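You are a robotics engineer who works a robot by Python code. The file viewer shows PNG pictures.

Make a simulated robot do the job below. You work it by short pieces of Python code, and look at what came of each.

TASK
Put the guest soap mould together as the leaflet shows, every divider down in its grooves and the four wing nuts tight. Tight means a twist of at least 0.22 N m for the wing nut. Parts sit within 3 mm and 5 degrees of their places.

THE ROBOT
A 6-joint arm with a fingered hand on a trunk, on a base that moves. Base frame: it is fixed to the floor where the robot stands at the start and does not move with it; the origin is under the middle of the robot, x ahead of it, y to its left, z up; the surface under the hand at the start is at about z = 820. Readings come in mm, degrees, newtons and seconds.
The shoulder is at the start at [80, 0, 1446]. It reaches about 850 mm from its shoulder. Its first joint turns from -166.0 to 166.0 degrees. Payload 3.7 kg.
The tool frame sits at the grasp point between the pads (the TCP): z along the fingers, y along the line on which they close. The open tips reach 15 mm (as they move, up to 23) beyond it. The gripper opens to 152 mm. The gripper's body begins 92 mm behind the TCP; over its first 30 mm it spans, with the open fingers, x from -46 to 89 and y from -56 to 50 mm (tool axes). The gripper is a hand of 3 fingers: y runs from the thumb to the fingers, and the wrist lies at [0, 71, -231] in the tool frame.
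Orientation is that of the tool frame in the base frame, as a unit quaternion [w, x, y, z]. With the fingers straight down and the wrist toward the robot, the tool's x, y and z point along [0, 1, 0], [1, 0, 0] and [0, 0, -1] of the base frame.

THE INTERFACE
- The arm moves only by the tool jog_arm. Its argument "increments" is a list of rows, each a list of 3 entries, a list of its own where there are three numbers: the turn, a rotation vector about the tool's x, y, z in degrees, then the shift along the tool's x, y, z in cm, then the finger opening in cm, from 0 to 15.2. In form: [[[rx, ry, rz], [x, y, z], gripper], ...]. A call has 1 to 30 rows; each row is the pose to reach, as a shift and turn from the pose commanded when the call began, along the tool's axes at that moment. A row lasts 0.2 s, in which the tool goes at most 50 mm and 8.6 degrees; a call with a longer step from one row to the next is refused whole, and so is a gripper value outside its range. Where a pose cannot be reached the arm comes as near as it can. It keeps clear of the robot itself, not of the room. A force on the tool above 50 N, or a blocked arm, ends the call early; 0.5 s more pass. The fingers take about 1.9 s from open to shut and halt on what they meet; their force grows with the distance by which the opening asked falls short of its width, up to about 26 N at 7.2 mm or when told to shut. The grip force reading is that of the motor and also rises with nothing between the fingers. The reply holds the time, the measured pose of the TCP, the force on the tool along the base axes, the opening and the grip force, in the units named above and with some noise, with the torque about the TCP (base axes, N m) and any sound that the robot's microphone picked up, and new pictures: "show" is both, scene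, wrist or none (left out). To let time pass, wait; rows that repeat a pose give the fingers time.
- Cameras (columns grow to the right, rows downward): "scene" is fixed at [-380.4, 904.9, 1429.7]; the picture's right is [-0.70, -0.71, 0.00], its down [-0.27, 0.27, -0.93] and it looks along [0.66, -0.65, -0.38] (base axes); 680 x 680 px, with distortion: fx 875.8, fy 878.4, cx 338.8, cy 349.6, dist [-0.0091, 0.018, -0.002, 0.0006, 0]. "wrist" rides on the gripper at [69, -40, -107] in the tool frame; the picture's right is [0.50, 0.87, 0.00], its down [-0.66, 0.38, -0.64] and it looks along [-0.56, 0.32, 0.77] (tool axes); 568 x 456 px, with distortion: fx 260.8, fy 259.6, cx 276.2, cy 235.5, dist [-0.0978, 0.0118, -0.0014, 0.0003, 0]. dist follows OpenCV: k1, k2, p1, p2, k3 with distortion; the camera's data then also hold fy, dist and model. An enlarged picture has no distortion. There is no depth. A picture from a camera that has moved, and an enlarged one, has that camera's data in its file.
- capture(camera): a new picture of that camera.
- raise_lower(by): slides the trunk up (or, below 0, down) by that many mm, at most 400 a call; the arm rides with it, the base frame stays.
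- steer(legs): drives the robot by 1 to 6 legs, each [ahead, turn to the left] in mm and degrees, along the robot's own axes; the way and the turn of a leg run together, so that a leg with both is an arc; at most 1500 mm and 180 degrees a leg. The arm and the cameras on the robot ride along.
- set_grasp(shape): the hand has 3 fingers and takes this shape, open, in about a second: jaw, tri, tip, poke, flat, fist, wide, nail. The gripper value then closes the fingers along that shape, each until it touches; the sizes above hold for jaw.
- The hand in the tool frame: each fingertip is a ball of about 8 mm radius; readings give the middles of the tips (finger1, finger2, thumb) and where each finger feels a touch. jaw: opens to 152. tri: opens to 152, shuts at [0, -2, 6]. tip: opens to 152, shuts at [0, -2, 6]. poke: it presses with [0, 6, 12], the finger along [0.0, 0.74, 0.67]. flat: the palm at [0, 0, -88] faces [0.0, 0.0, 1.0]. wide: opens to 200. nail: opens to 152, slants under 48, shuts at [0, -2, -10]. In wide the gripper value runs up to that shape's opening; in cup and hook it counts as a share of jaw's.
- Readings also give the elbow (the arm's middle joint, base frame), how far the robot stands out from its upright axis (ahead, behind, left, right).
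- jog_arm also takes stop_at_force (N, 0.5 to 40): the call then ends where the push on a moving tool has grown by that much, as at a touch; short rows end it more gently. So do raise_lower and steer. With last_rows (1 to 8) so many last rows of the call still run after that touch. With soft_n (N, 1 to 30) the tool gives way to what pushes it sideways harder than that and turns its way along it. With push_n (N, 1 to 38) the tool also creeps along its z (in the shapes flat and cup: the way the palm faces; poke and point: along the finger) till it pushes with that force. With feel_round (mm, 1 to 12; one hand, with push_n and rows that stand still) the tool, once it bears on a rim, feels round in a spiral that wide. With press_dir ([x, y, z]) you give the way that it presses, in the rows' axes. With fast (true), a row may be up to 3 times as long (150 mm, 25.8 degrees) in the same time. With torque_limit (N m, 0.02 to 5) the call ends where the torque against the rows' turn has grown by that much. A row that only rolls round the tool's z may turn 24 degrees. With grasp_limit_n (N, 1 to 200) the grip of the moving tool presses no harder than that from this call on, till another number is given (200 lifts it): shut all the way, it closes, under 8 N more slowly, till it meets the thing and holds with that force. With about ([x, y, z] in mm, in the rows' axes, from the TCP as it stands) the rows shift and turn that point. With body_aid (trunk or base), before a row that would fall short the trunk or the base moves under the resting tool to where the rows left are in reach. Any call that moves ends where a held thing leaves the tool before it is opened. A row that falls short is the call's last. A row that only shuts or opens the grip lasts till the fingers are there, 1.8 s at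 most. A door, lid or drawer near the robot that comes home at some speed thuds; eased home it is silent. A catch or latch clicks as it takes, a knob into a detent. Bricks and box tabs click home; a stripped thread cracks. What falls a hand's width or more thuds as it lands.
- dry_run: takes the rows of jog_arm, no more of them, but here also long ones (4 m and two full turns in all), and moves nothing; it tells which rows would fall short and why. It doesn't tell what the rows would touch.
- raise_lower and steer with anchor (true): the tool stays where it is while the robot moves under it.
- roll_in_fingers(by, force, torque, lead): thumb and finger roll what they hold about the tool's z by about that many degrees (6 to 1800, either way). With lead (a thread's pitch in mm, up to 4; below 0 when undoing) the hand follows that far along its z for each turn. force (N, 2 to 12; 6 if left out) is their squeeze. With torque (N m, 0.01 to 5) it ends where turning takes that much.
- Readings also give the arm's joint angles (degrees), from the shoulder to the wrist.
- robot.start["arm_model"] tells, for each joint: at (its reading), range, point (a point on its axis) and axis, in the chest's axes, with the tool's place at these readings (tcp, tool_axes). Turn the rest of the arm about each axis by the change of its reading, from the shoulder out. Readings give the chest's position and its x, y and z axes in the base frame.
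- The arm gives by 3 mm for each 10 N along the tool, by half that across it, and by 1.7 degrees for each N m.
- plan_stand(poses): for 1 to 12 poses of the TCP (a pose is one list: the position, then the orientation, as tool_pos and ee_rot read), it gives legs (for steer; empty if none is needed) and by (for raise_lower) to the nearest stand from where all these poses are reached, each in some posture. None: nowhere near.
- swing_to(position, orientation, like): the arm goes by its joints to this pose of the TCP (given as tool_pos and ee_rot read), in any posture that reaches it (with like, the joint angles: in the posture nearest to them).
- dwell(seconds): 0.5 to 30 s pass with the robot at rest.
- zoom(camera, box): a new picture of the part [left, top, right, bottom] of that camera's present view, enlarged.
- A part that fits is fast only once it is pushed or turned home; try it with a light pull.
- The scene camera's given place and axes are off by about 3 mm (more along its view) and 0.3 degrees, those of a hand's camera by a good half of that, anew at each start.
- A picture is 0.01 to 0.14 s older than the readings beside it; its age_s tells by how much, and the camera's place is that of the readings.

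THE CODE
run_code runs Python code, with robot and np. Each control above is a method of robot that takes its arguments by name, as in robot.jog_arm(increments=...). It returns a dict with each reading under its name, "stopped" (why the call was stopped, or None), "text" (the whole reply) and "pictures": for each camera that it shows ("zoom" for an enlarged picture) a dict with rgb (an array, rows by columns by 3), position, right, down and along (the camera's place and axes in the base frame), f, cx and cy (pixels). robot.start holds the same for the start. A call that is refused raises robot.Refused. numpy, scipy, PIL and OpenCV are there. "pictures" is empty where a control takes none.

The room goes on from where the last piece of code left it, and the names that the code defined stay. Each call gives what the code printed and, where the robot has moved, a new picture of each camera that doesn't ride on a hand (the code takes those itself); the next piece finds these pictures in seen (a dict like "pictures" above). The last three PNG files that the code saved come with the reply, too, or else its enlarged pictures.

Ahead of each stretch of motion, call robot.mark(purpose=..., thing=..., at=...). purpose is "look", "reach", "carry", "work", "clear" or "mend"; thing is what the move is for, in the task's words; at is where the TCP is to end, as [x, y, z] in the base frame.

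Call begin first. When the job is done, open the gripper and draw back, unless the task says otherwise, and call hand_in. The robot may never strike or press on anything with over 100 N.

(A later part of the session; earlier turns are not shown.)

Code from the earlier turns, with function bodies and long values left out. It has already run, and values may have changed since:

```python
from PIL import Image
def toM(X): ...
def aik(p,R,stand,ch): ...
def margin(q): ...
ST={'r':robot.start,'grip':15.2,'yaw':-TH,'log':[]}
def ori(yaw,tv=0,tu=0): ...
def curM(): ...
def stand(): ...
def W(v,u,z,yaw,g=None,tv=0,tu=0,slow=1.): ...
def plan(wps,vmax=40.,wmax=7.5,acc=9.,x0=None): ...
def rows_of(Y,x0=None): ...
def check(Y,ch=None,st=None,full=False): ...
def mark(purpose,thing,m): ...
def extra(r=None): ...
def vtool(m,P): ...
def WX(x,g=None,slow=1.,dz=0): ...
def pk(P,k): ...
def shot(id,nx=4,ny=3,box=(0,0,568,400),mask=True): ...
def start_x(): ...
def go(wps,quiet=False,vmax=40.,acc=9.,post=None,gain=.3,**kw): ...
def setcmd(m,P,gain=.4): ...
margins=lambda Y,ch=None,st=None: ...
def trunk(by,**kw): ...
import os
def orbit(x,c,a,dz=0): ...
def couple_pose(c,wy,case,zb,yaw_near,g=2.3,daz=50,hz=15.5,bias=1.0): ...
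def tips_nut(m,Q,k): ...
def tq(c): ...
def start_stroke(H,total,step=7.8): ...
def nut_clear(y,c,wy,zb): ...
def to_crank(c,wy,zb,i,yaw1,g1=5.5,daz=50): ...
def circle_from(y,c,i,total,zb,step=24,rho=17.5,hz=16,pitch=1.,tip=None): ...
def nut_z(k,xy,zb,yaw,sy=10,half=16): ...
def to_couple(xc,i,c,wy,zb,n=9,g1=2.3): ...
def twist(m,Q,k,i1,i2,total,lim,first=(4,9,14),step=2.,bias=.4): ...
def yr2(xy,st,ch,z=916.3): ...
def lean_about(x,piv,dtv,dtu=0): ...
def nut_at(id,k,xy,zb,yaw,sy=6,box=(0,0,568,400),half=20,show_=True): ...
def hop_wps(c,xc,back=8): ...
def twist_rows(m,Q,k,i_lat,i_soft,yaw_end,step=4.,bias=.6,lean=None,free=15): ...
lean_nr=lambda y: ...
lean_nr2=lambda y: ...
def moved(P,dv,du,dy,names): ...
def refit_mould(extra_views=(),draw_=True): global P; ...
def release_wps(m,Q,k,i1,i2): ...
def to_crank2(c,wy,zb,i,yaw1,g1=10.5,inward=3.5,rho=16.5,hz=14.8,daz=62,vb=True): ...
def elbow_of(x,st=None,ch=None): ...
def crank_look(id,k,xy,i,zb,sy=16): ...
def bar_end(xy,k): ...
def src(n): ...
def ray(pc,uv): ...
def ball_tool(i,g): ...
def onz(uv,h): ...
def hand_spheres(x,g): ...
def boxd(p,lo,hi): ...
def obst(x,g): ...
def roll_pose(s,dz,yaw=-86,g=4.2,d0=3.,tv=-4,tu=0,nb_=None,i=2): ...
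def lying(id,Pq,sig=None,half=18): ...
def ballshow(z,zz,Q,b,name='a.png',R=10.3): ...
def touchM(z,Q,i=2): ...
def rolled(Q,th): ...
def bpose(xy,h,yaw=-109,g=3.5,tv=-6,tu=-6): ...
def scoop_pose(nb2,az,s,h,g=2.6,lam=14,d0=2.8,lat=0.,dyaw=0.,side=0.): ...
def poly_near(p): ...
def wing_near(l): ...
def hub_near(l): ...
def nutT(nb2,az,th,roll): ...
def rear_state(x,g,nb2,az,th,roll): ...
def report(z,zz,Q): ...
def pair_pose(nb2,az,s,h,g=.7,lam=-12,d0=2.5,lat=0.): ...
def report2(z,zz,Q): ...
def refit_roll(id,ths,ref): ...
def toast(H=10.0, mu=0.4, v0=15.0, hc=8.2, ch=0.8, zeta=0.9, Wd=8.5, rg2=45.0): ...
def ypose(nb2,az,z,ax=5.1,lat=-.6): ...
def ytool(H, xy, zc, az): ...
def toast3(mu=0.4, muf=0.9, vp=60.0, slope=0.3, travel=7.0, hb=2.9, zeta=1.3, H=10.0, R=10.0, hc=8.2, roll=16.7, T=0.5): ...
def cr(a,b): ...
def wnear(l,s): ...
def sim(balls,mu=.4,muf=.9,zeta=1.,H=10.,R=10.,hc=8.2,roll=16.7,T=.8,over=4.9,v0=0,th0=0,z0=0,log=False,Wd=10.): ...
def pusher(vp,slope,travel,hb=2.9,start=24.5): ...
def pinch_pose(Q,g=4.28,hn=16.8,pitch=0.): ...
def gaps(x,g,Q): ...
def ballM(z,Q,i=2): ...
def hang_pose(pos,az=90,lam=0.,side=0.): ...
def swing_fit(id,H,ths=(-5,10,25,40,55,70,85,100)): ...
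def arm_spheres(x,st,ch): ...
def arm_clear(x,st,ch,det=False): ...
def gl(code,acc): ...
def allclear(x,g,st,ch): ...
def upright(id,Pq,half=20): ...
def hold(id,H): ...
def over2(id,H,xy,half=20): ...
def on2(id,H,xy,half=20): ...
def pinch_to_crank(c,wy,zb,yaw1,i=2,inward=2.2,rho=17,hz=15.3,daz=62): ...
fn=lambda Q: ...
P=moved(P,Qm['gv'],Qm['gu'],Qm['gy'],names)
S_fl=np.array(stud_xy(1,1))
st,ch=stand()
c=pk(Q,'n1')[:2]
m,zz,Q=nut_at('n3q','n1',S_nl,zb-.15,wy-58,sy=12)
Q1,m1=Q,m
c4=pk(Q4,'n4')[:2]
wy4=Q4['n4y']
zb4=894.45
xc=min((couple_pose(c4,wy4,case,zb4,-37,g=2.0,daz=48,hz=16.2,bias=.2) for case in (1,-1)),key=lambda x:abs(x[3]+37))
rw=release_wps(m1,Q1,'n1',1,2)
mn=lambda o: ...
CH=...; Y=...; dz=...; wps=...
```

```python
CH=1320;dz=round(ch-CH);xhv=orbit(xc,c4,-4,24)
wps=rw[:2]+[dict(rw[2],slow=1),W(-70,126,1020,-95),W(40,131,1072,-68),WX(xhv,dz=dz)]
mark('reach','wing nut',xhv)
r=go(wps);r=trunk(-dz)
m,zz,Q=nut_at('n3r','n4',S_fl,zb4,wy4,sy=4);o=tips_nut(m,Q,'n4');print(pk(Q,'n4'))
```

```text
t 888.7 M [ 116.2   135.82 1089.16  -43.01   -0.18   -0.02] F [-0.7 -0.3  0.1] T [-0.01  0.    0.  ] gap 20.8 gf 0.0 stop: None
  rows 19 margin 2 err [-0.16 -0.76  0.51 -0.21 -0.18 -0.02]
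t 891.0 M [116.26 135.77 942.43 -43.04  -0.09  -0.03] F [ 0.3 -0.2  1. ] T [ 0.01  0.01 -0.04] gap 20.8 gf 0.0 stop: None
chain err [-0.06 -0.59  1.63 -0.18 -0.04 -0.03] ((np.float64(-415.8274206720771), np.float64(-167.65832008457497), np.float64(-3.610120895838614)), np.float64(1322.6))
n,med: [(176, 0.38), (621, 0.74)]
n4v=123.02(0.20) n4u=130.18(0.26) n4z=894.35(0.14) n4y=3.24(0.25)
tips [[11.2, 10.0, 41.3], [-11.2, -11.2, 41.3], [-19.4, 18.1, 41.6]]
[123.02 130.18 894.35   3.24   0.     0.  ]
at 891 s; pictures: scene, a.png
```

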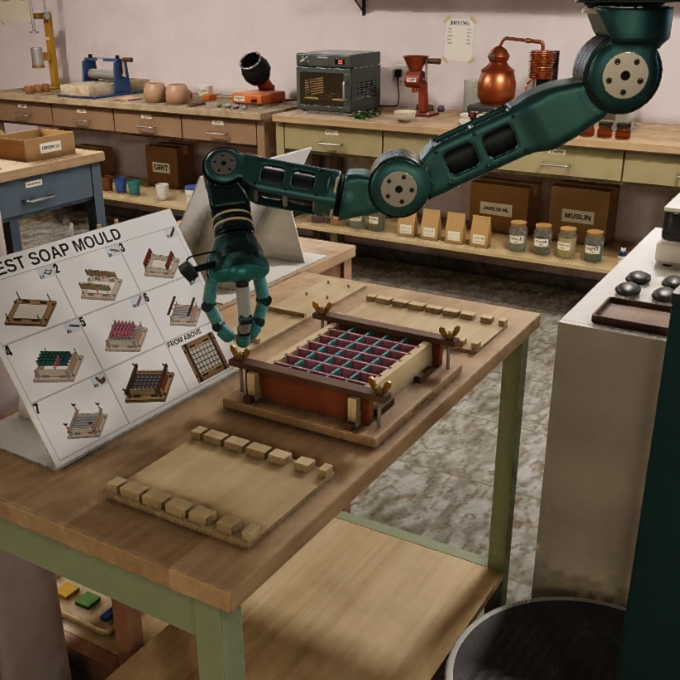

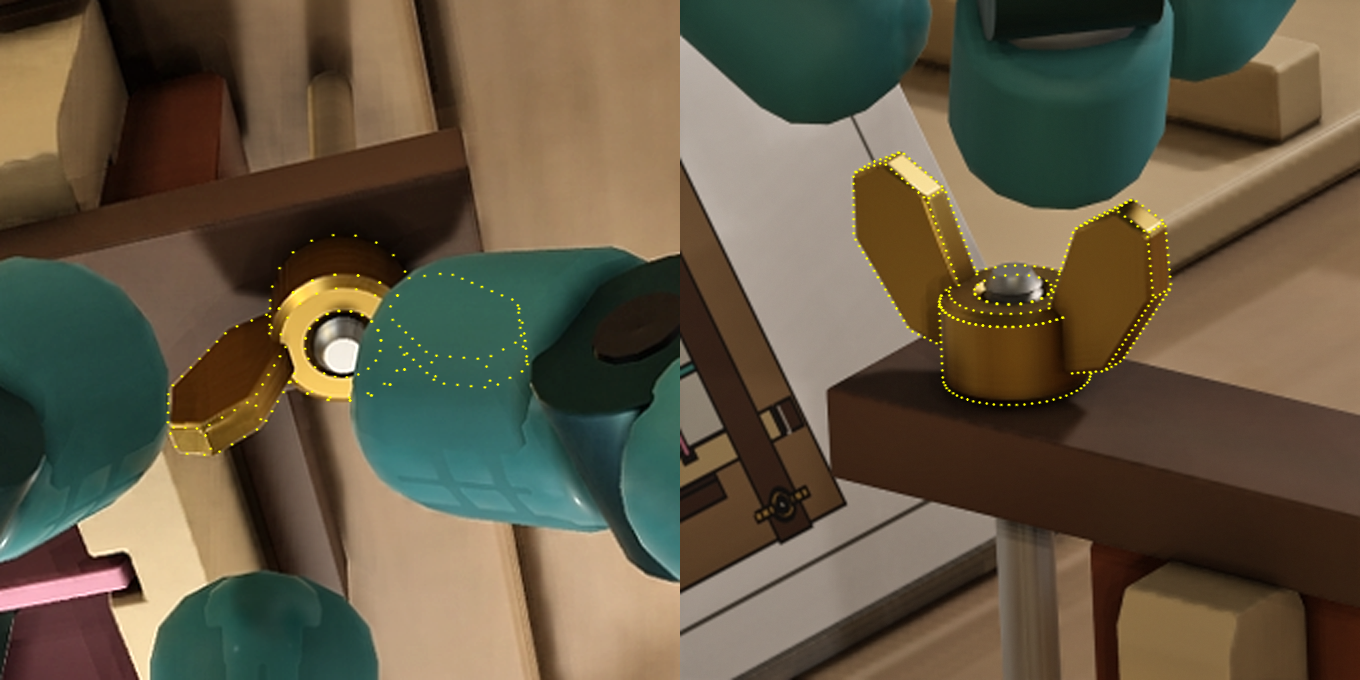

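```python
setcmd(m,Q,.7);c4=pk(Q,'n4')[:2];wy4=Q['n4y']
xc=min((couple_pose(c4,wy4,case,zb4,-37,g=2.0,daz=48,hz=16.2,bias=.2) for case in (1,-1)),key=lambda x:abs(x[3]+37))
mark('reach','wing nut',xc)
r=go([WX(orbit(xc,c4,-1),dz=17,slow=.3),WX(xc,dz=8,slow=.25),WX(xc,slow=.13)]);extra()
m,zz,Q=nut_at('n3s','n4',S_fl,zb4,wy4,sy=4);o=tips_nut(m,Q,'n4');print(pk(Q,'n4'))
```

```text
visual tool [116.31 135.68 941.71 -43.02  -0.17   0.1 ] minus fused [ 0.05 -0.09 -0.73  0.02 -0.08  0.14] minus chain [-0.   -0.68  0.9  -0.15 -0.11  0.11]
t 892.4 M [116.05 135.82 916.38 -38.53  -0.05  -0.06] F [-0.2 -0.6  0.6] T [-0.03  0.03 -0.01] gap 20.8 gf 0.0 stop: None
  rows 5 margin 5 err [ 0.06 -0.19 -0.27  0.23 -0.05 -0.06]
fingertips: [[15.5, 9.2, 6.0], [-15.3, 9.0, 6.0], [-0.9, -17.8, 5.8]] | joint angles: [-31.1, 58.4, 0.0, 33.5, 37.8, -106.7, 72.4]
n,med: [(237, 0.44), (189, 0.39)]
n4v=122.98(0.20) n4u=130.21(0.26) n4z=894.37(0.14) n4y=3.88(0.39)
tips [[10.0, 11.0, 15.0], [-10.9, -11.6, 15.0], [-21.0, 17.1, 15.3]]
[122.98 130.21 894.37   3.88   0.     0.  ]
at 892 s; pictures: scene, a.png
```

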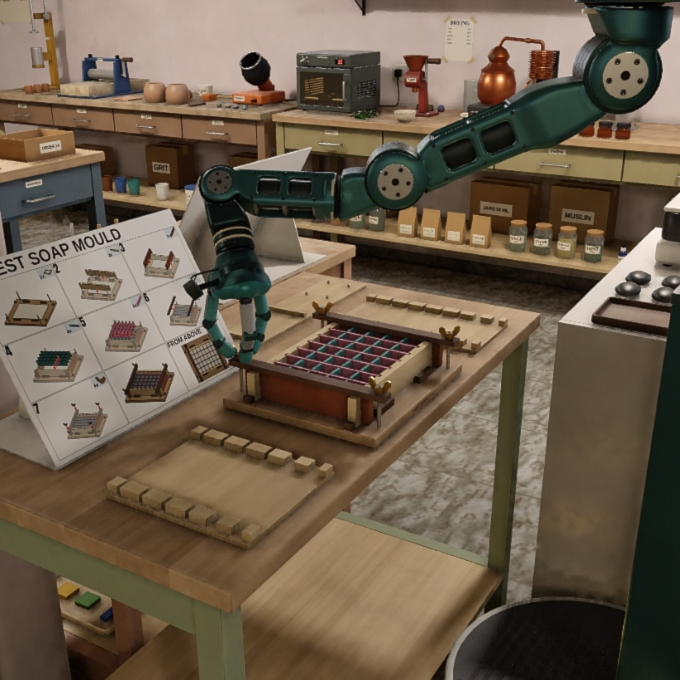

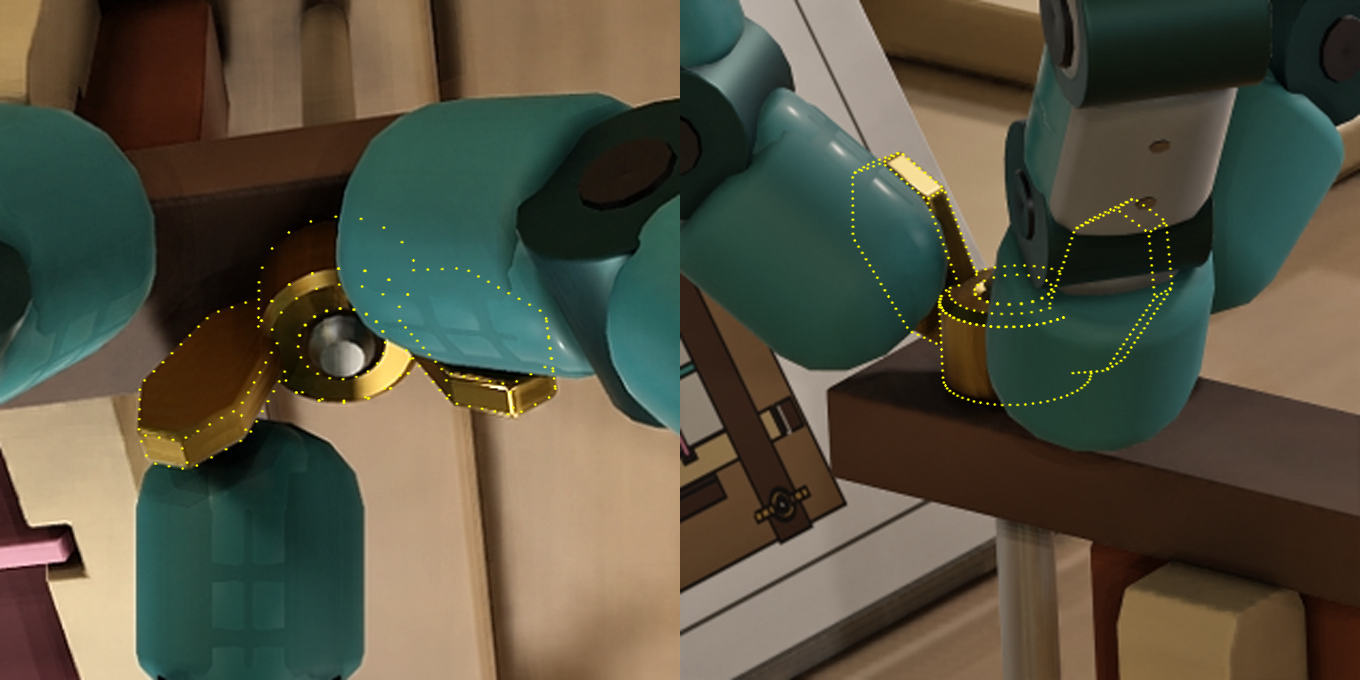

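```python
c4=pk(Q,'n4')[:2];wy4=Q['n4y']
Y=twist_rows(m,Q,'n4',0,1,-138,step=4.5,bias=1.5)
mark('work','wing nut',Y[-1])
r=go(np.vstack([Y,Y[-1:],Y[-1:]]),torque_limit=.35);extra();tq(c4)
m,zz,Q=nut_at('n3t','n4',S_fl,zb4-.2,wy4+(curM()[3]+38.6)+20,sy=12);tips_nut(m,Q,'n4');print(pk(Q,'n4'))
```

```text
tips [[10.0, 11.0, 15.0], [-10.9, -11.6, 15.0], [-21.0, 17.1, 15.3]]
shift [0.32 1.79]
22 rows; min margin 1.3 at row 21; max joint step 6
every row is in reach
t 898.2 M [ 128.91  136.12  916.46 -137.56   -0.08   -0.27] F [-4.5 -3.  -0.3] T [-0.01 -0.01  0.24] gap 20.0 gf 0.1 stop: None
  rows 24 margin 2 err [-2.84 -0.57 -0.11  0.44 -0.06 -0.29]
mean force: [-4.33, -4.89, 0.45] | fingertips: [[15.5, 9.2, 6.0], [-15.9, 10.2, 6.2], [-0.9, -17.8, 5.8]] | touch: [[17.5, 14.8, 4.2], [-13.7, 5.7, 5.9], -] | joint angles: [-35.9, 37.7, 0.0, 75.9, 6.6, -74.4, 170.3]
F [-5.4 -3.6  0.4] Tz about stud 0.251
n,med: [(223, 0.37), (88, 0.58)]
n4v=122.94(0.20) n4u=130.20(0.24) n4z=894.27(0.16) n4y=-71.13(0.31)
tips [[14.9, 5.5, 15.1], [-13.5, -8.0, 14.8], [-11.0, 23.7, 15.1]]
[122.94 130.2  894.27 -71.13   0.     0.  ]
at 898 s; pictures: scene, a.png
```

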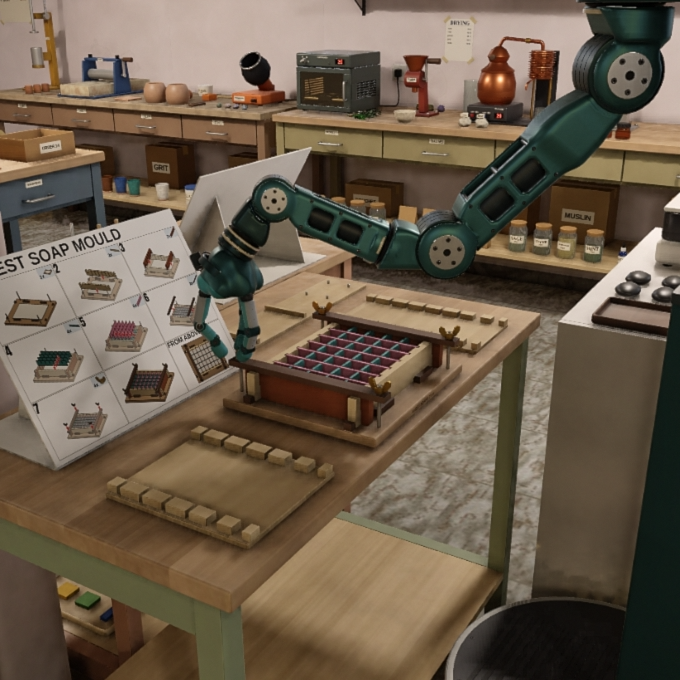

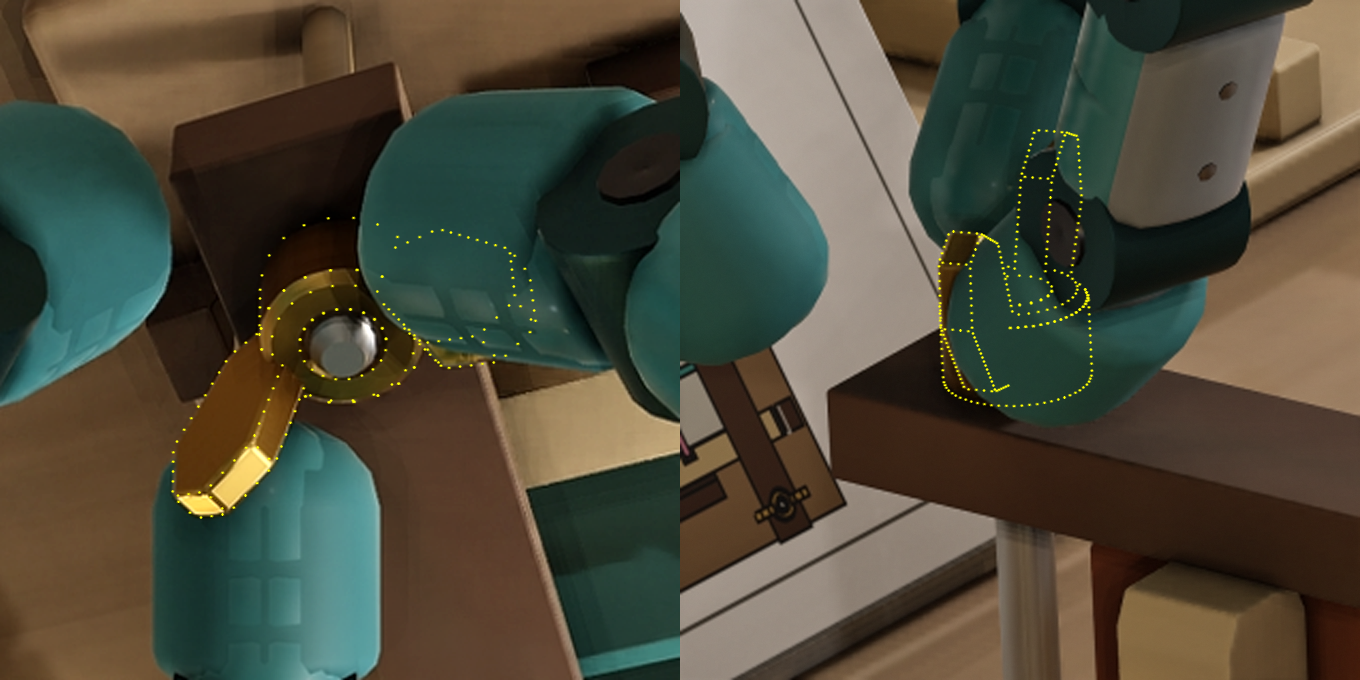

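```python
c4=pk(Q,'n4')[:2];wy4=Q['n4y'];zb4=894.3
xc=min((couple_pose(c4,wy4,case,zb4,-55,g=2.0,daz=48,hz=16.6,bias=.2) for case in (1,-1)),key=lambda x:abs(x[3]+55));print(xc.round(1))
rw=release_wps(m,Q,'n4',0,1)
sh=-np.array([1.3,.5])   # take out the side load first
for w_ in rw: w_['x'][:2]+=sh
mid=(rw[-1]['x']+xc)/2;mid[2]=xc[2]+25
wps=rw[:2]+[dict(rw[2],slow=.9),WX(mid),WX(orbit(xc,c4,-2),dz=20),WX(xc,dz=9,slow=.25),WX(xc,slow=.13)]
Y=plan(wps,x0=start_x());check(Y);print(start_x(),vtool(m,Q) and toM(vtool(m,Q)[0]))
for y in Y: print(y.round(1),np.array(nut_clear(y,c4,wy4,zb4)))
```

```text
[119.2 121.9 916.9 -53.1   0.    0. ]
tips [[14.9, 5.5, 15.1], [-13.5, -8.0, 14.8], [-11.0, 23.7, 15.1]]
21 rows; min margin 2.5 at row 0; max joint step 7
[ 131.76  136.69  916.57 -138.     -0.02    0.02] [129.29 135.6  915.28]
[ 131.5  136.8  916.6 -137.    -0.     0.     2. ] [ 6.8  2.9 22.4]
[ 131.   137.2  916.8 -134.4   -0.     0.     2. ] [ 7.2  3.8 22.3]
[ 130.4  137.6  917.3 -131.1   -0.     0.     2. ] [ 7.8  4.8 22.2]
[ 129.9  137.9  918.1 -127.9   -0.     0.     2. ] [ 8.4  5.6 22.4]
[ 129.5  138.2  920.8 -125.    -0.     0.     2. ] [ 9.1  6.3 21.9]
[ 129.2  138.4  930.5 -122.6   -0.     0.     2. ] [12.6 10.6 22.8]
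[ 128.8  138.2  941.  -119.8   -0.     0.     2. ] [21.2 20.2 27.5]
[ 128.   137.   941.4 -114.1   -0.     0.     2. ] [21.9 21.2 26.1]
[ 127.   135.2  941.7 -107.1   -0.     0.     2. ] [22.4 22.5 24.3]
[126.  133.3 941.8 -99.9  -0.    0.    2. ] [22.8 24.2 22.4]
[124.9 131.5 941.9 -92.7  -0.    0.    2. ] [23.  24.9 20.9]
[123.8 129.6 941.9 -85.5  -0.    0.    2. ] [23.  25.  19.9]
[122.5 127.7 941.7 -78.3  -0.    0.    2. ] [22.6 25.4 19.4]
[121.2 125.7 941.1 -71.1  -0.    0.    2. ] [21.8 25.6 18.9]
[120.  123.9 940.1 -64.6  -0.    0.    2. ] [20.6 25.2 18.6]
[119.3 122.7 938.9 -59.6  -0.    0.    2. ] [19.3 24.4 18.4]
[119.  122.1 937.5 -56.3  -0.    0.    2. ] [18.  23.4 17.9]
[119.  121.9 934.7 -54.2   0.    0.    2. ] [15.8 21.3 15.9]
[119.2 121.9 926.2 -53.1   0.    0.    2. ] [10.7 17.4 10.9]
[119.2 121.9 921.1 -53.1   0.    0.    2. ] [10.  17.  10.2]
[119.2 121.9 916.9 -53.1   0.    0.    2. ] [10.  17.  10.2]
at 898 s; pictures: none, as the robot has not moved
```

```python
x0=start_x();x1=x0.copy();x1[:2]=toM(vtool(m,Q)[0])[:2]+np.array([-.5,-.2])
rw=[WX(orbit(x1,c4,12,1.5),slow=.5),WX(orbit(x1,c4,19,9),slow=.45),WX(orbit(x1,c4,21,24),slow=.9)]
mid=(rw[-1]['x']+xc)/2;mid[2]=xc[2]+25
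wps=rw+[WX(mid),WX(orbit(xc,c4,-2),dz=20),WX(xc,dz=9,slow=.25),WX(xc,slow=.13)]
Y=plan(wps,x0=start_x())
for y in Y[:9]: print(y.round(1),np.array(nut_clear(y,c4,wy4,zb4)))
assert min(nut_clear(Y[5],c4,wy4,zb4))>7.6
mark('reach','wing nut',xc)
r=go(wps);extra()
m,zz,Q=nut_at('n3u','n4',S_fl,zb4,wy4,sy=4);o=tips_nut(m,Q,'n4');print(pk(Q,'n4'))
```

```text
[ 131.3  136.6  916.6 -136.9   -0.     0.     2. ] [ 6.4  3.2 22.1]
[ 130.1  136.6  916.7 -134.3   -0.     0.     2. ] [ 6.2  4.8 21.2]
[ 128.8  136.5  917.1 -130.7   -0.     0.     2. ] [ 6.   6.7 20.4]
[ 127.8  136.5  917.8 -127.1   -0.     0.     2. ] [ 6.2  8.2 20. ]
[ 127.3  136.6  919.1 -123.8   -0.     0.     2. ] [ 6.8  9.1 19.1]
[ 126.9  136.9  922.5 -120.6   -0.     0.     2. ] [ 7.6  9.7 18.2]
[ 126.6  137.1  935.3 -117.9   -0.     0.     2. ] [15.4 16.5 21.8]
[ 126.1  136.7  941.1 -113.3   -0.     0.     2. ] [20.8 21.8 24.5]
[ 125.4  135.3  941.5 -106.9   -0.     0.     2. ] [21.6 23.1 23.2]
Traceback (most recent call last):
  File "code346", line 7, in <module>
    assert min(nut_clear(Y[5],c4,wy4,zb4))>7.6
           ^^^^^^^^^^^^^^^^^^^^^^^^^^^^^^^^^^^
AssertionError
at 898 s; pictures: none, as the robot has not moved
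```

```python
x1=x0.copy();x1[:2]=toM(vtool(m,Q)[0])[:2]+np.array([.5,.1])
rw=[WX(orbit(x1,c4,12,1.5),slow=.5),WX(orbit(x1,c4,19,9),slow=.45),WX(orbit(x1,c4,21,24),slow=.9)]
mid=(rw[-1]['x']+xc)/2;mid[2]=xc[2]+25
wps=rw+[WX(mid),WX(orbit(xc,c4,-2),dz=20),WX(xc,dz=9,slow=.25),WX(xc,slow=.13)]
Y=plan(wps,x0=start_x())
for y in Y[3:7]: print(y.round(1),np.array(nut_clear(y,c4,wy4,zb4)))
mark('reach','wing nut',xc)
r=go(wps);extra()
m,zz,Q=nut_at('n3u','n4',S_fl,zb4,wy4,sy=4);o=tips_nut(m,Q,'n4');print(pk(Q,'n4'))
```

```text
[ 128.7  137.   917.8 -127.1   -0.     0.     2. ] [ 7.2  7.2 20.9]
[ 128.2  137.2  919.1 -123.8   -0.     0.     2. ] [ 7.9  8.  20.1]
[ 127.8  137.5  922.5 -120.6   -0.     0.     2. ] [ 8.7  8.7 19.2]
[ 127.5  137.7  935.3 -117.9   -0.     0.     2. ] [16.  15.9 22.6]
t 902.9 M [120.48 121.04 915.67 -53.15   0.26   0.05] F [ 0.1 -0.   0.6] T [-0.01  0.01  0.03] gap 20.0 gf 0.1 stop: None
  rows 21 margin 3 err [ 1.26 -0.82 -1.23 -0.02  0.26  0.05]
fingertips: [[14.5, 8.9, 5.8], [-14.9, 9.0, 6.8], [-0.9, -17.8, 5.8]] | joint angles: [-29.0, 51.1, 0.0, 49.0, 40.6, -104.9, 87.6]
n,med: [(325, 0.34), (175, 0.39)]
n4v=123.10(0.20) n4u=130.26(0.25) n4z=894.21(0.14) n4y=-69.91(0.22)
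tips [[12.1, 11.1, 15.0], [20.7, -17.0, 13.8], [-9.0, -11.4, 14.9]]
[123.1  130.26 894.21 -69.91   0.     0.  ]
at 903 s; pictures: scene, a.png
```

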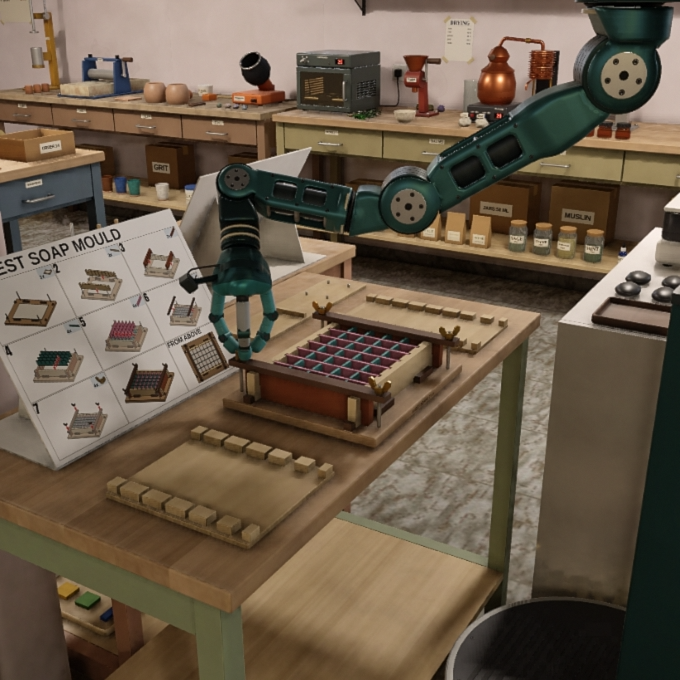

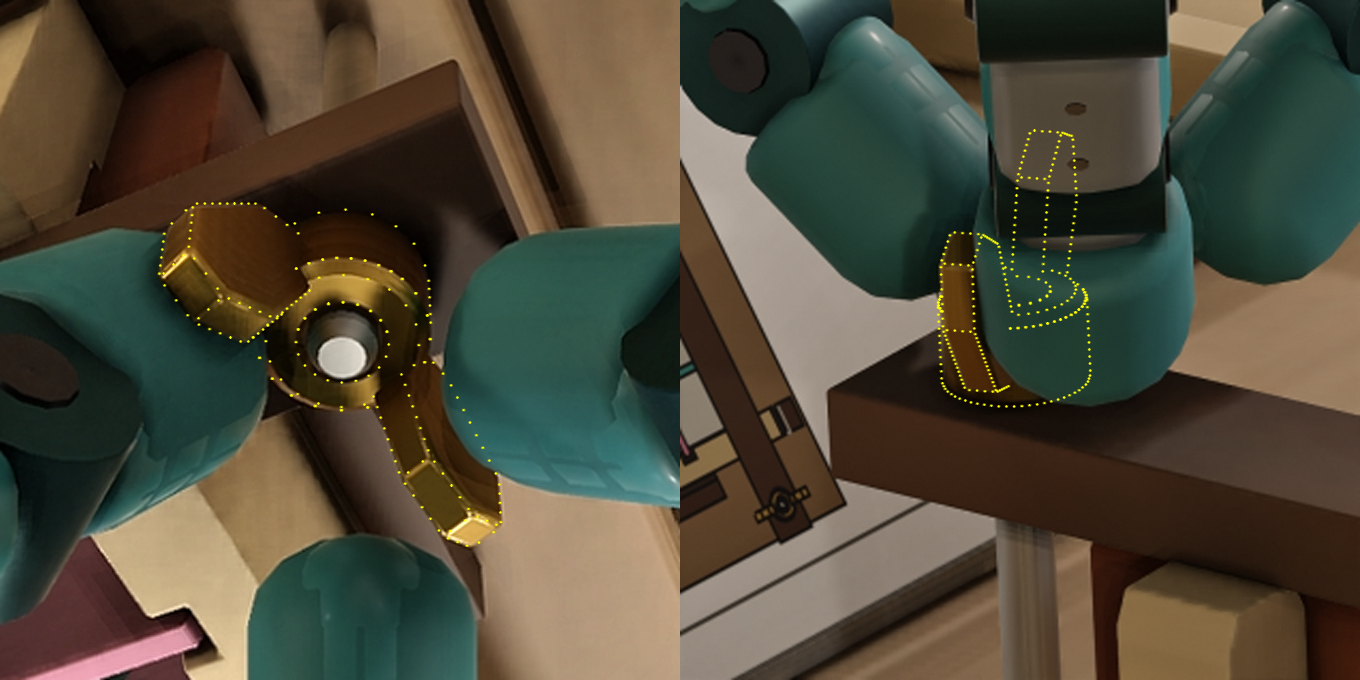

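```python
c4=pk(Q,'n4')[:2];wy4=Q['n4y']
Y=twist_rows(m,Q,'n4',2,0,-109,step=4.,bias=.8)
mark('work','wing nut',Y[-1])
r=go(np.vstack([Y,Y[-1:],Y[-1:]]),torque_limit=.38);extra();tq(c4)
m,zz,Q=nut_at('n3v','n4',S_fl,zb4-.1,wy4+(curM()[3]+53.1)+22,sy=12);tips_nut(m,Q,'n4');print(pk(Q,'n4'))
```

```text
tips [[12.1, 11.1, 15.0], [20.7, -17.0, 13.8], [-9.0, -11.4, 14.9]]
shift [-1.16  1.24]
14 rows; min margin 11.1 at row 0; max joint step 6
every row is in reach
t 907.1 M [ 112.94  129.49  917.3  -108.36    0.3     0.01] F [ 0.6 -0.5  1. ] T [ 0.01 -0.03  0.35] gap 20.0 gf 0.2 stop: None
  rows 16 margin 11 err [-0.48  0.23  0.77  0.64  0.24  0.07]
mean force: [0.83, -0.94, 0.85] | fingertips: [[17.0, 10.8, 7.4], [-14.9, 9.0, 6.8], [-0.7, -18.4, 5.6]] | touch: [[12.0, 10.1, 6.9], -, [6.5, -21.4, 4.8]] | joint angles: [-32.5, 37.0, 0.0, 77.6, 25.9, -83.4, 141.4]
F [ 0.6 -1.1  0.8] Tz about stud 0.362
n,med: [(297, 0.36), (232, 0.49)]
n4v=122.97(0.19) n4u=130.25(0.24) n4z=894.24(0.13) n4y=-104.02(0.38)
tips [[16.0, 7.0, 14.7], [11.8, -24.6, 15.2], [-14.5, -8.4, 16.5]]
[ 122.97  130.25  894.24 -104.02    0.      0.  ]
at 907 s; pictures: scene, a.png
```

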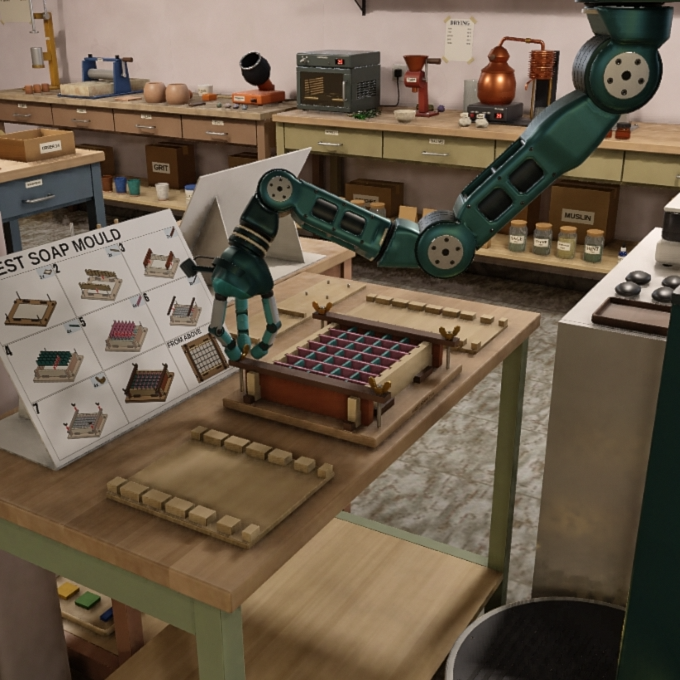

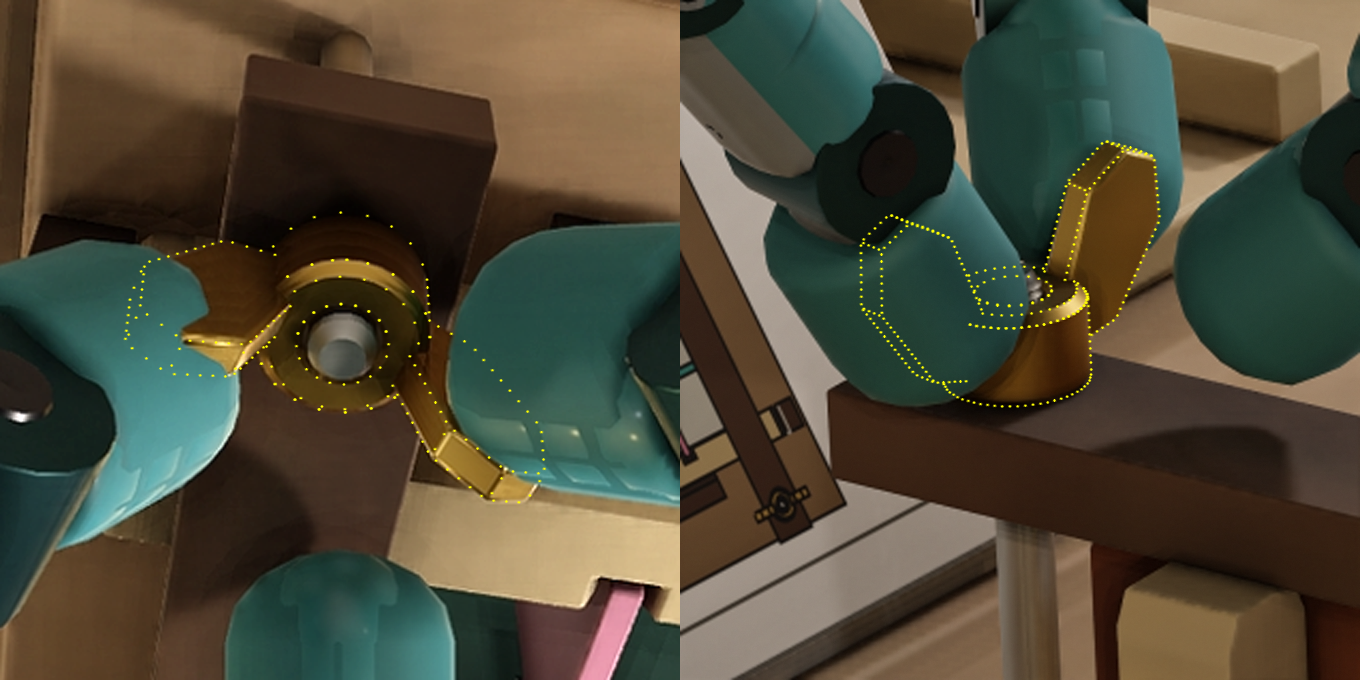

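```python
for k_,v in zip(('v','u','z','y','rv','ru'),pk(Q,'n4')): P['n4'+k_]=float(v)
c4=pk(Q,'n4')[:2];wy4=Q['n4y'];st,ch=stand()
x0=start_x();x1=x0.copy();x1[:2]=toM(vtool(m,Q)[0])[:2]+np.array([0.,.2]);print(x0,x1)
rw=[WX(orbit(x1,c4,12,1.5),slow=.5),WX(orbit(x1,c4,18,9),slow=.45),WX(orbit(x1,c4,19,26),2.0,slow=.9)]
for end in ((20,0,1060,-85),(0,-10,1070,-90),(40,20,1050,-85)):
    wps=rw+[W(100,112,990,-88,5),W(*end,15.2)]
    Y=plan(wps,x0=x0);print(end,len(Y),np.round(margins(Y)),Y[:,6].round(1))
wps=rw+[W(100,112,990,-88,5),W(20,0,1060,-85,15.2)];Y=plan(wps,x0=x0)
for y in Y[2:9]: print(y.round(1),np.array(nut_clear(y,c4,wy4,zb4)))
for y in Y[6:]: print(y.round(0),mn(allclear(y[:6],y[6],st,ch)))
```

```text
[ 113.27  129.33  916.76 -108.81    0.13   -0.04] [ 113.15  128.86  916.76 -108.81    0.13   -0.04]
(20, 0, 1060, -85) 15 [ 32.  31.  29.  28.  26.  25.  21.  16.   9.   2.  -5.  -9. -12. -14. -14.] [ 2.   2.   2.   2.   2.   2.   2.   3.2  5.9  8.5 10.9 12.8 14.1 14.9 15.2]
(0, -10, 1070, -90) 15 [ 32.  31.  29.  28.  26.  24.  20.  14.   7.  -0.  -7. -11. -14. -16. -16.] [ 2.   2.   2.   2.   2.   2.   2.1  4.   6.7  9.2 11.4 13.1 14.3 14.9 15.2]
(40, 20, 1050, -85) 14 [ 32.  31.  29.  28.  26.  24.  21.  15.   8.   1.  -4.  -8. -10. -10.] [ 2.   2.   2.   2.   2.   2.   2.   3.4  6.3  9.4 11.8 13.6 14.8 15.2]
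[ 113.5  127.8  917.3 -101.6    0.1   -0.     2. ] [ 6.  21.6  7.7]
[113.6 127.1 918.  -98.    0.1  -0.    2. ] [ 6.8 21.5  8.6]
[113.8 126.5 919.4 -94.7   0.1  -0.    2. ] [ 7.5 20.5  9.3]
[114.  126.  923.7 -91.5   0.1   0.    2. ] [ 8.3 19.5 10.1]
[114.1 125.7 942.2 -89.8   0.1   0.    2. ] [21.7 27.5 22.4]
[109.  120.9 969.1 -88.8   0.1   0.    3.2] [47.9 55.  49.4]
[ 95.1 106.5 998.8 -87.6   0.    0.    5.9] [80.4 97.2 82.3]
[114. 126. 942. -90.   0.   0.   2.] {'base': 87, 'leaf': 97, 'table': 106, 'nuts': 113}
[109. 121. 969. -89.   0.   0.   3.] {'leaf': 111, 'base': 114, 'nuts': 127, 'table': 133}
[ 95. 107. 999. -88.   0.   0.   6.] {'nuts': 124, 'leaf': 128, 'base': 144, 'bars': 147}
[  77.   84. 1024.  -87.    0.    0.    9.] {'nuts': 119, 'bars': 141, 'leaf': 144, 'wall': 146}
[  59.   58. 1043.  -86.    0.    0.   11.] {'nuts': 112, 'bars': 134, 'wall': 141, 'leaf': 160}
[  43.   34. 1053.  -85.    0.    0.   13.] {'nuts': 106, 'bars': 128, 'wall': 135, 'nut': 165}
[  31.   16. 1058.  -85.    0.    0.   14.] {'nuts': 101, 'bars': 123, 'wall': 131, 'nut': 158}
[  23.    5. 1059.  -85.    0.    0.   15.] {'nuts': 98, 'bars': 120, 'wall': 128, 'nut': 153}
[  20.   -0. 1060.  -85.    0.    0.   15.] {'nuts': 97, 'bars': 119, 'wall': 127, 'nut': 151}
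at 907 s; pictures: none, as the robot has not moved
```

```python
wps=rw+[W(104,114,968,-88,5.5),W(50,50,985,-85,15.2,slow=.55)];Y=plan(wps,x0=x0);print(np.round(margins(Y)),Y[:,6].round(1))
mark('clear','wing nut',Y[-1]+[0,0,145,0,0,0,0])
r=go(wps);r=trunk(145)
refit_mould()
print(ST['r']['finger_gap'])
```

```text
[32. 31. 29. 28. 26. 24. 20. 15. 10.  6.  3.  1.  0.] [ 2.   2.   2.   2.   2.   2.   2.2  5.6  8.7 11.2 13.4 14.7 15.2]
t 910.2 M [ 49.74  50.89 984.86 -85.42   0.13  -0.09] F [ 0.4  0.1 -0.3] T [-0.01  0.   -0.03] gap 90.4 gf 0.1 stop: None
  rows 13 margin 0 err [-0.26  0.89 -0.14 -0.42  0.13 -0.09]
t 912.9 M [  49.85   52.07 1129.71  -85.29    0.21   -0.08] F [ 0.5 -0.   0.1] T [ 0.01 -0.   -0.02] gap 152.0 gf 0.0 stop: None
chain err [-0.07  1.8  -0.25 -0.16  0.17 -0.05] ((np.float64(-416.6474430024695), np.float64(-167.23693738718714), np.float64(-3.610120895838614)), np.float64(1464.3))
n,med: [(1001, 0.57), (1387, 0.57), (1519, 0.53), (755, 0.52)]
gv=0.03(0.03) gu=-0.00(0.04) gy=-0.00(0.01)
base -0.48 5.14 0.33 [array([ 124.5, -118.5]), array([-124., -120.]), array([-125.5,  128.8]), array([123.1, 130.3])]
152.0
at 913 s; pictures: scene, b.png
```

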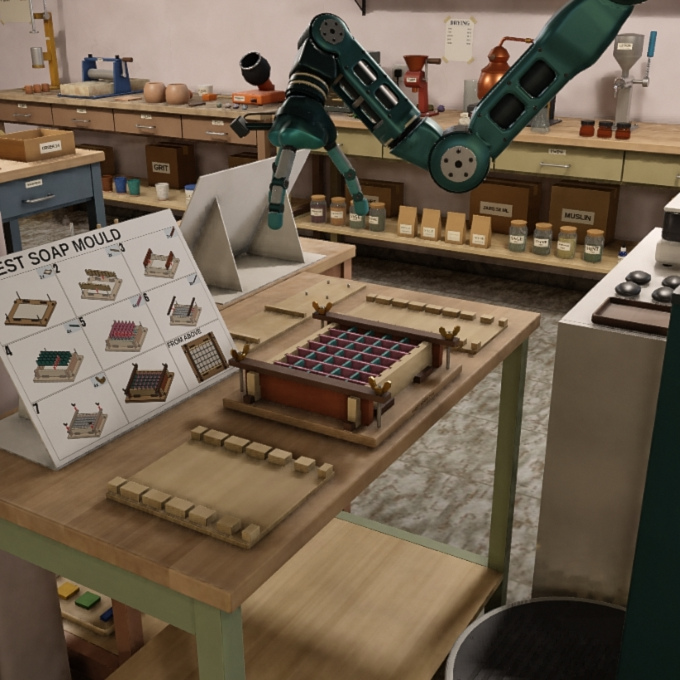

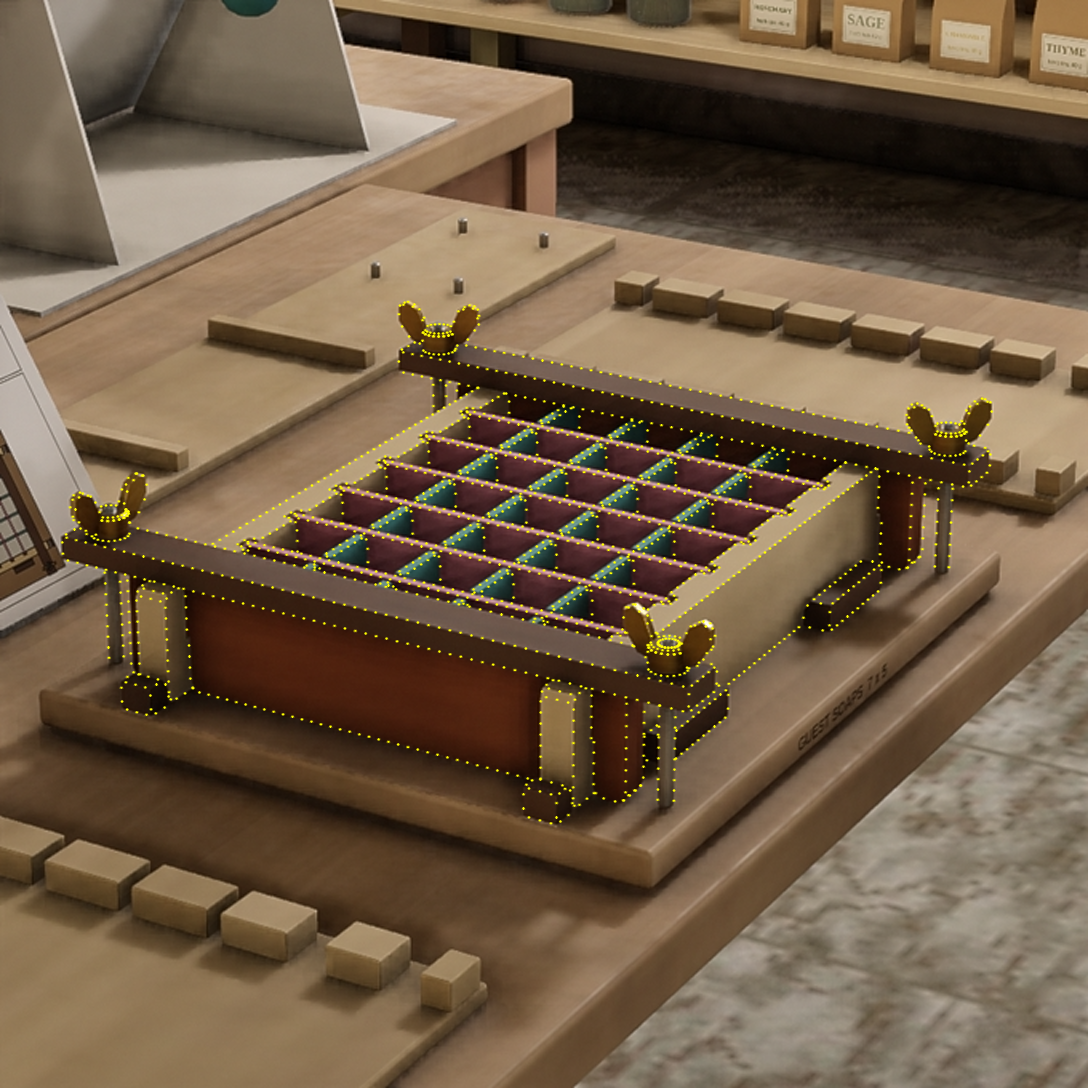

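```python
for k in ('n1','n2','n3','n4'):
    Qk=nut_z(k,pk(P,k)[:2],P[k+'z'],P[k+'y'],sy=4);print(k,'was',pk(P,k)[2:4],'now',pk(Qk,k)[2:4])
os.remove('b.png')
m=shot('fin',4,3,(0,0,568,456));Image.fromarray(m['rgb']).resize((1250,1004)).save('a.png')
zl=robot.zoom(camera='scene',box=[0,205,245,450])['pictures']['zoom'];Image.fromarray(zl['rgb']).resize((1000,1000)).save('c.png')
```

```text
n,med: [(946, 0.6)]
n1v=-125.61(0.02) n1z=894.26(0.02) n1y=-1.18(0.19)
n1 was [894.29  -1.26] now [894.26  -1.18]
n,med: [(693, 0.46)]
n2v=124.24(0.03) n2z=894.36(0.02) n2y=-158.59(0.41)
n2 was [ 894.35 -158.77] now [ 894.36 -158.59]
n,med: [(805, 0.52)]
n3v=-124.29(0.03) n3z=894.38(0.02) n3y=-138.29(0.33)
n3 was [ 894.5 -138. ] now [ 894.38 -138.29]
n,med: [(835, 0.54)]
n4v=122.96(0.03) n4z=894.20(0.02) n4y=-103.53(0.19)
n4 was [ 894.24 -104.02] now [ 894.2  -103.53]
at 913 s; pictures: a.png, c.png
```

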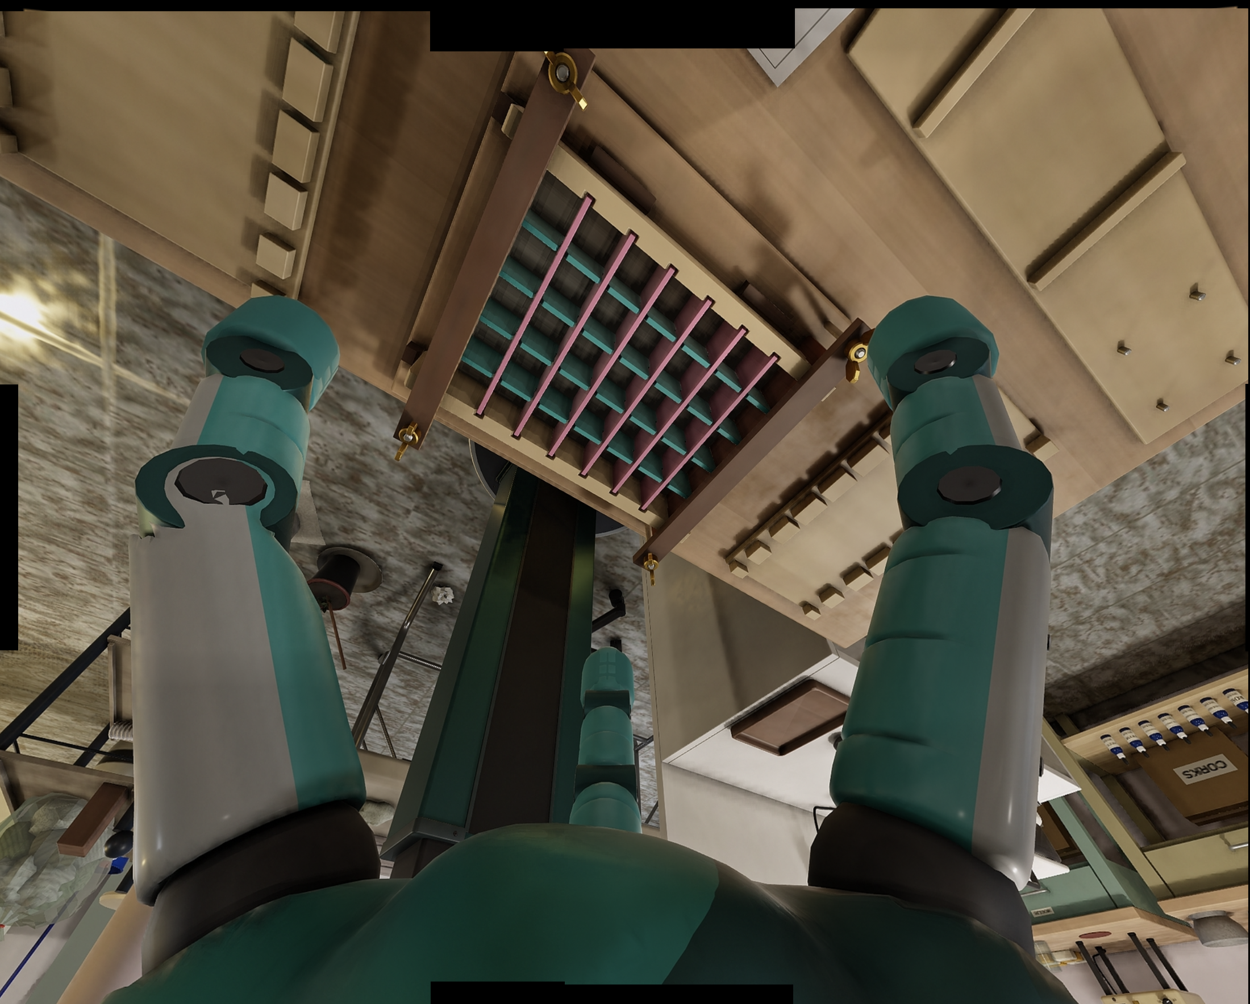

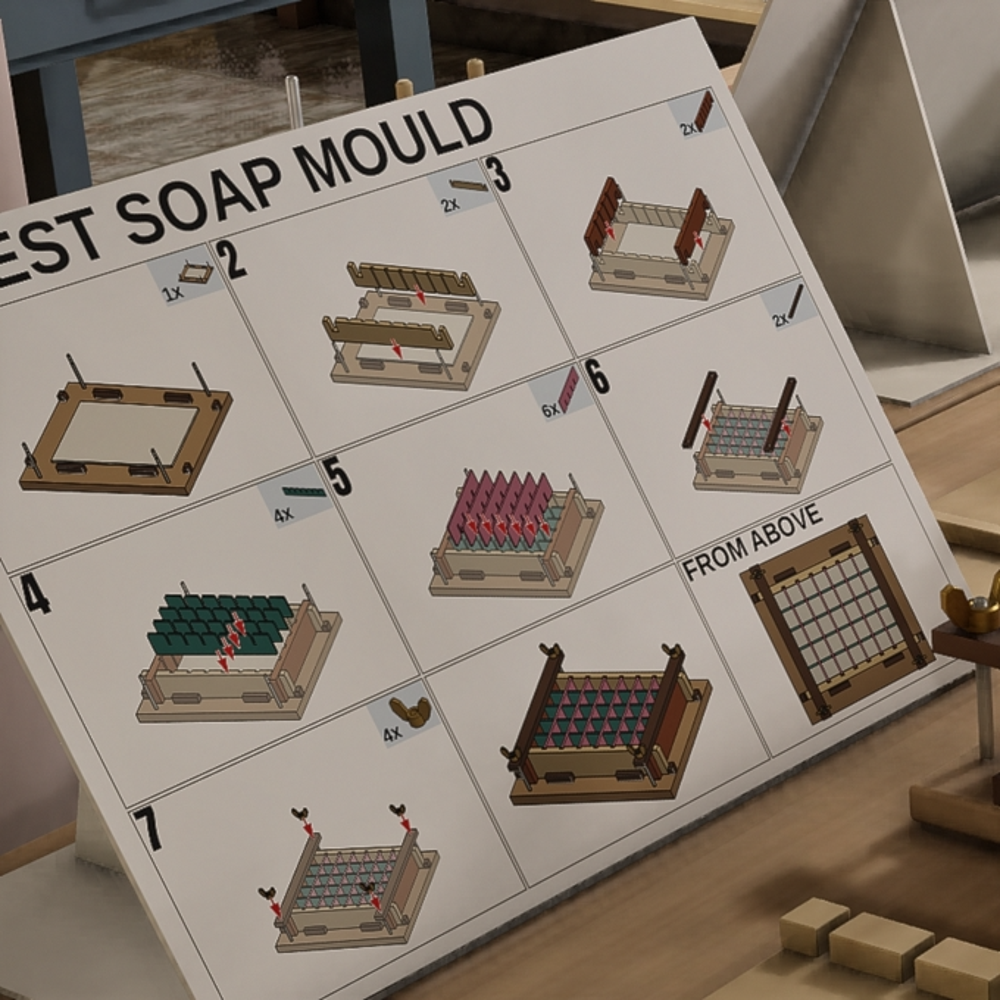

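Request:
hand_in()

```text
Handed in.
```

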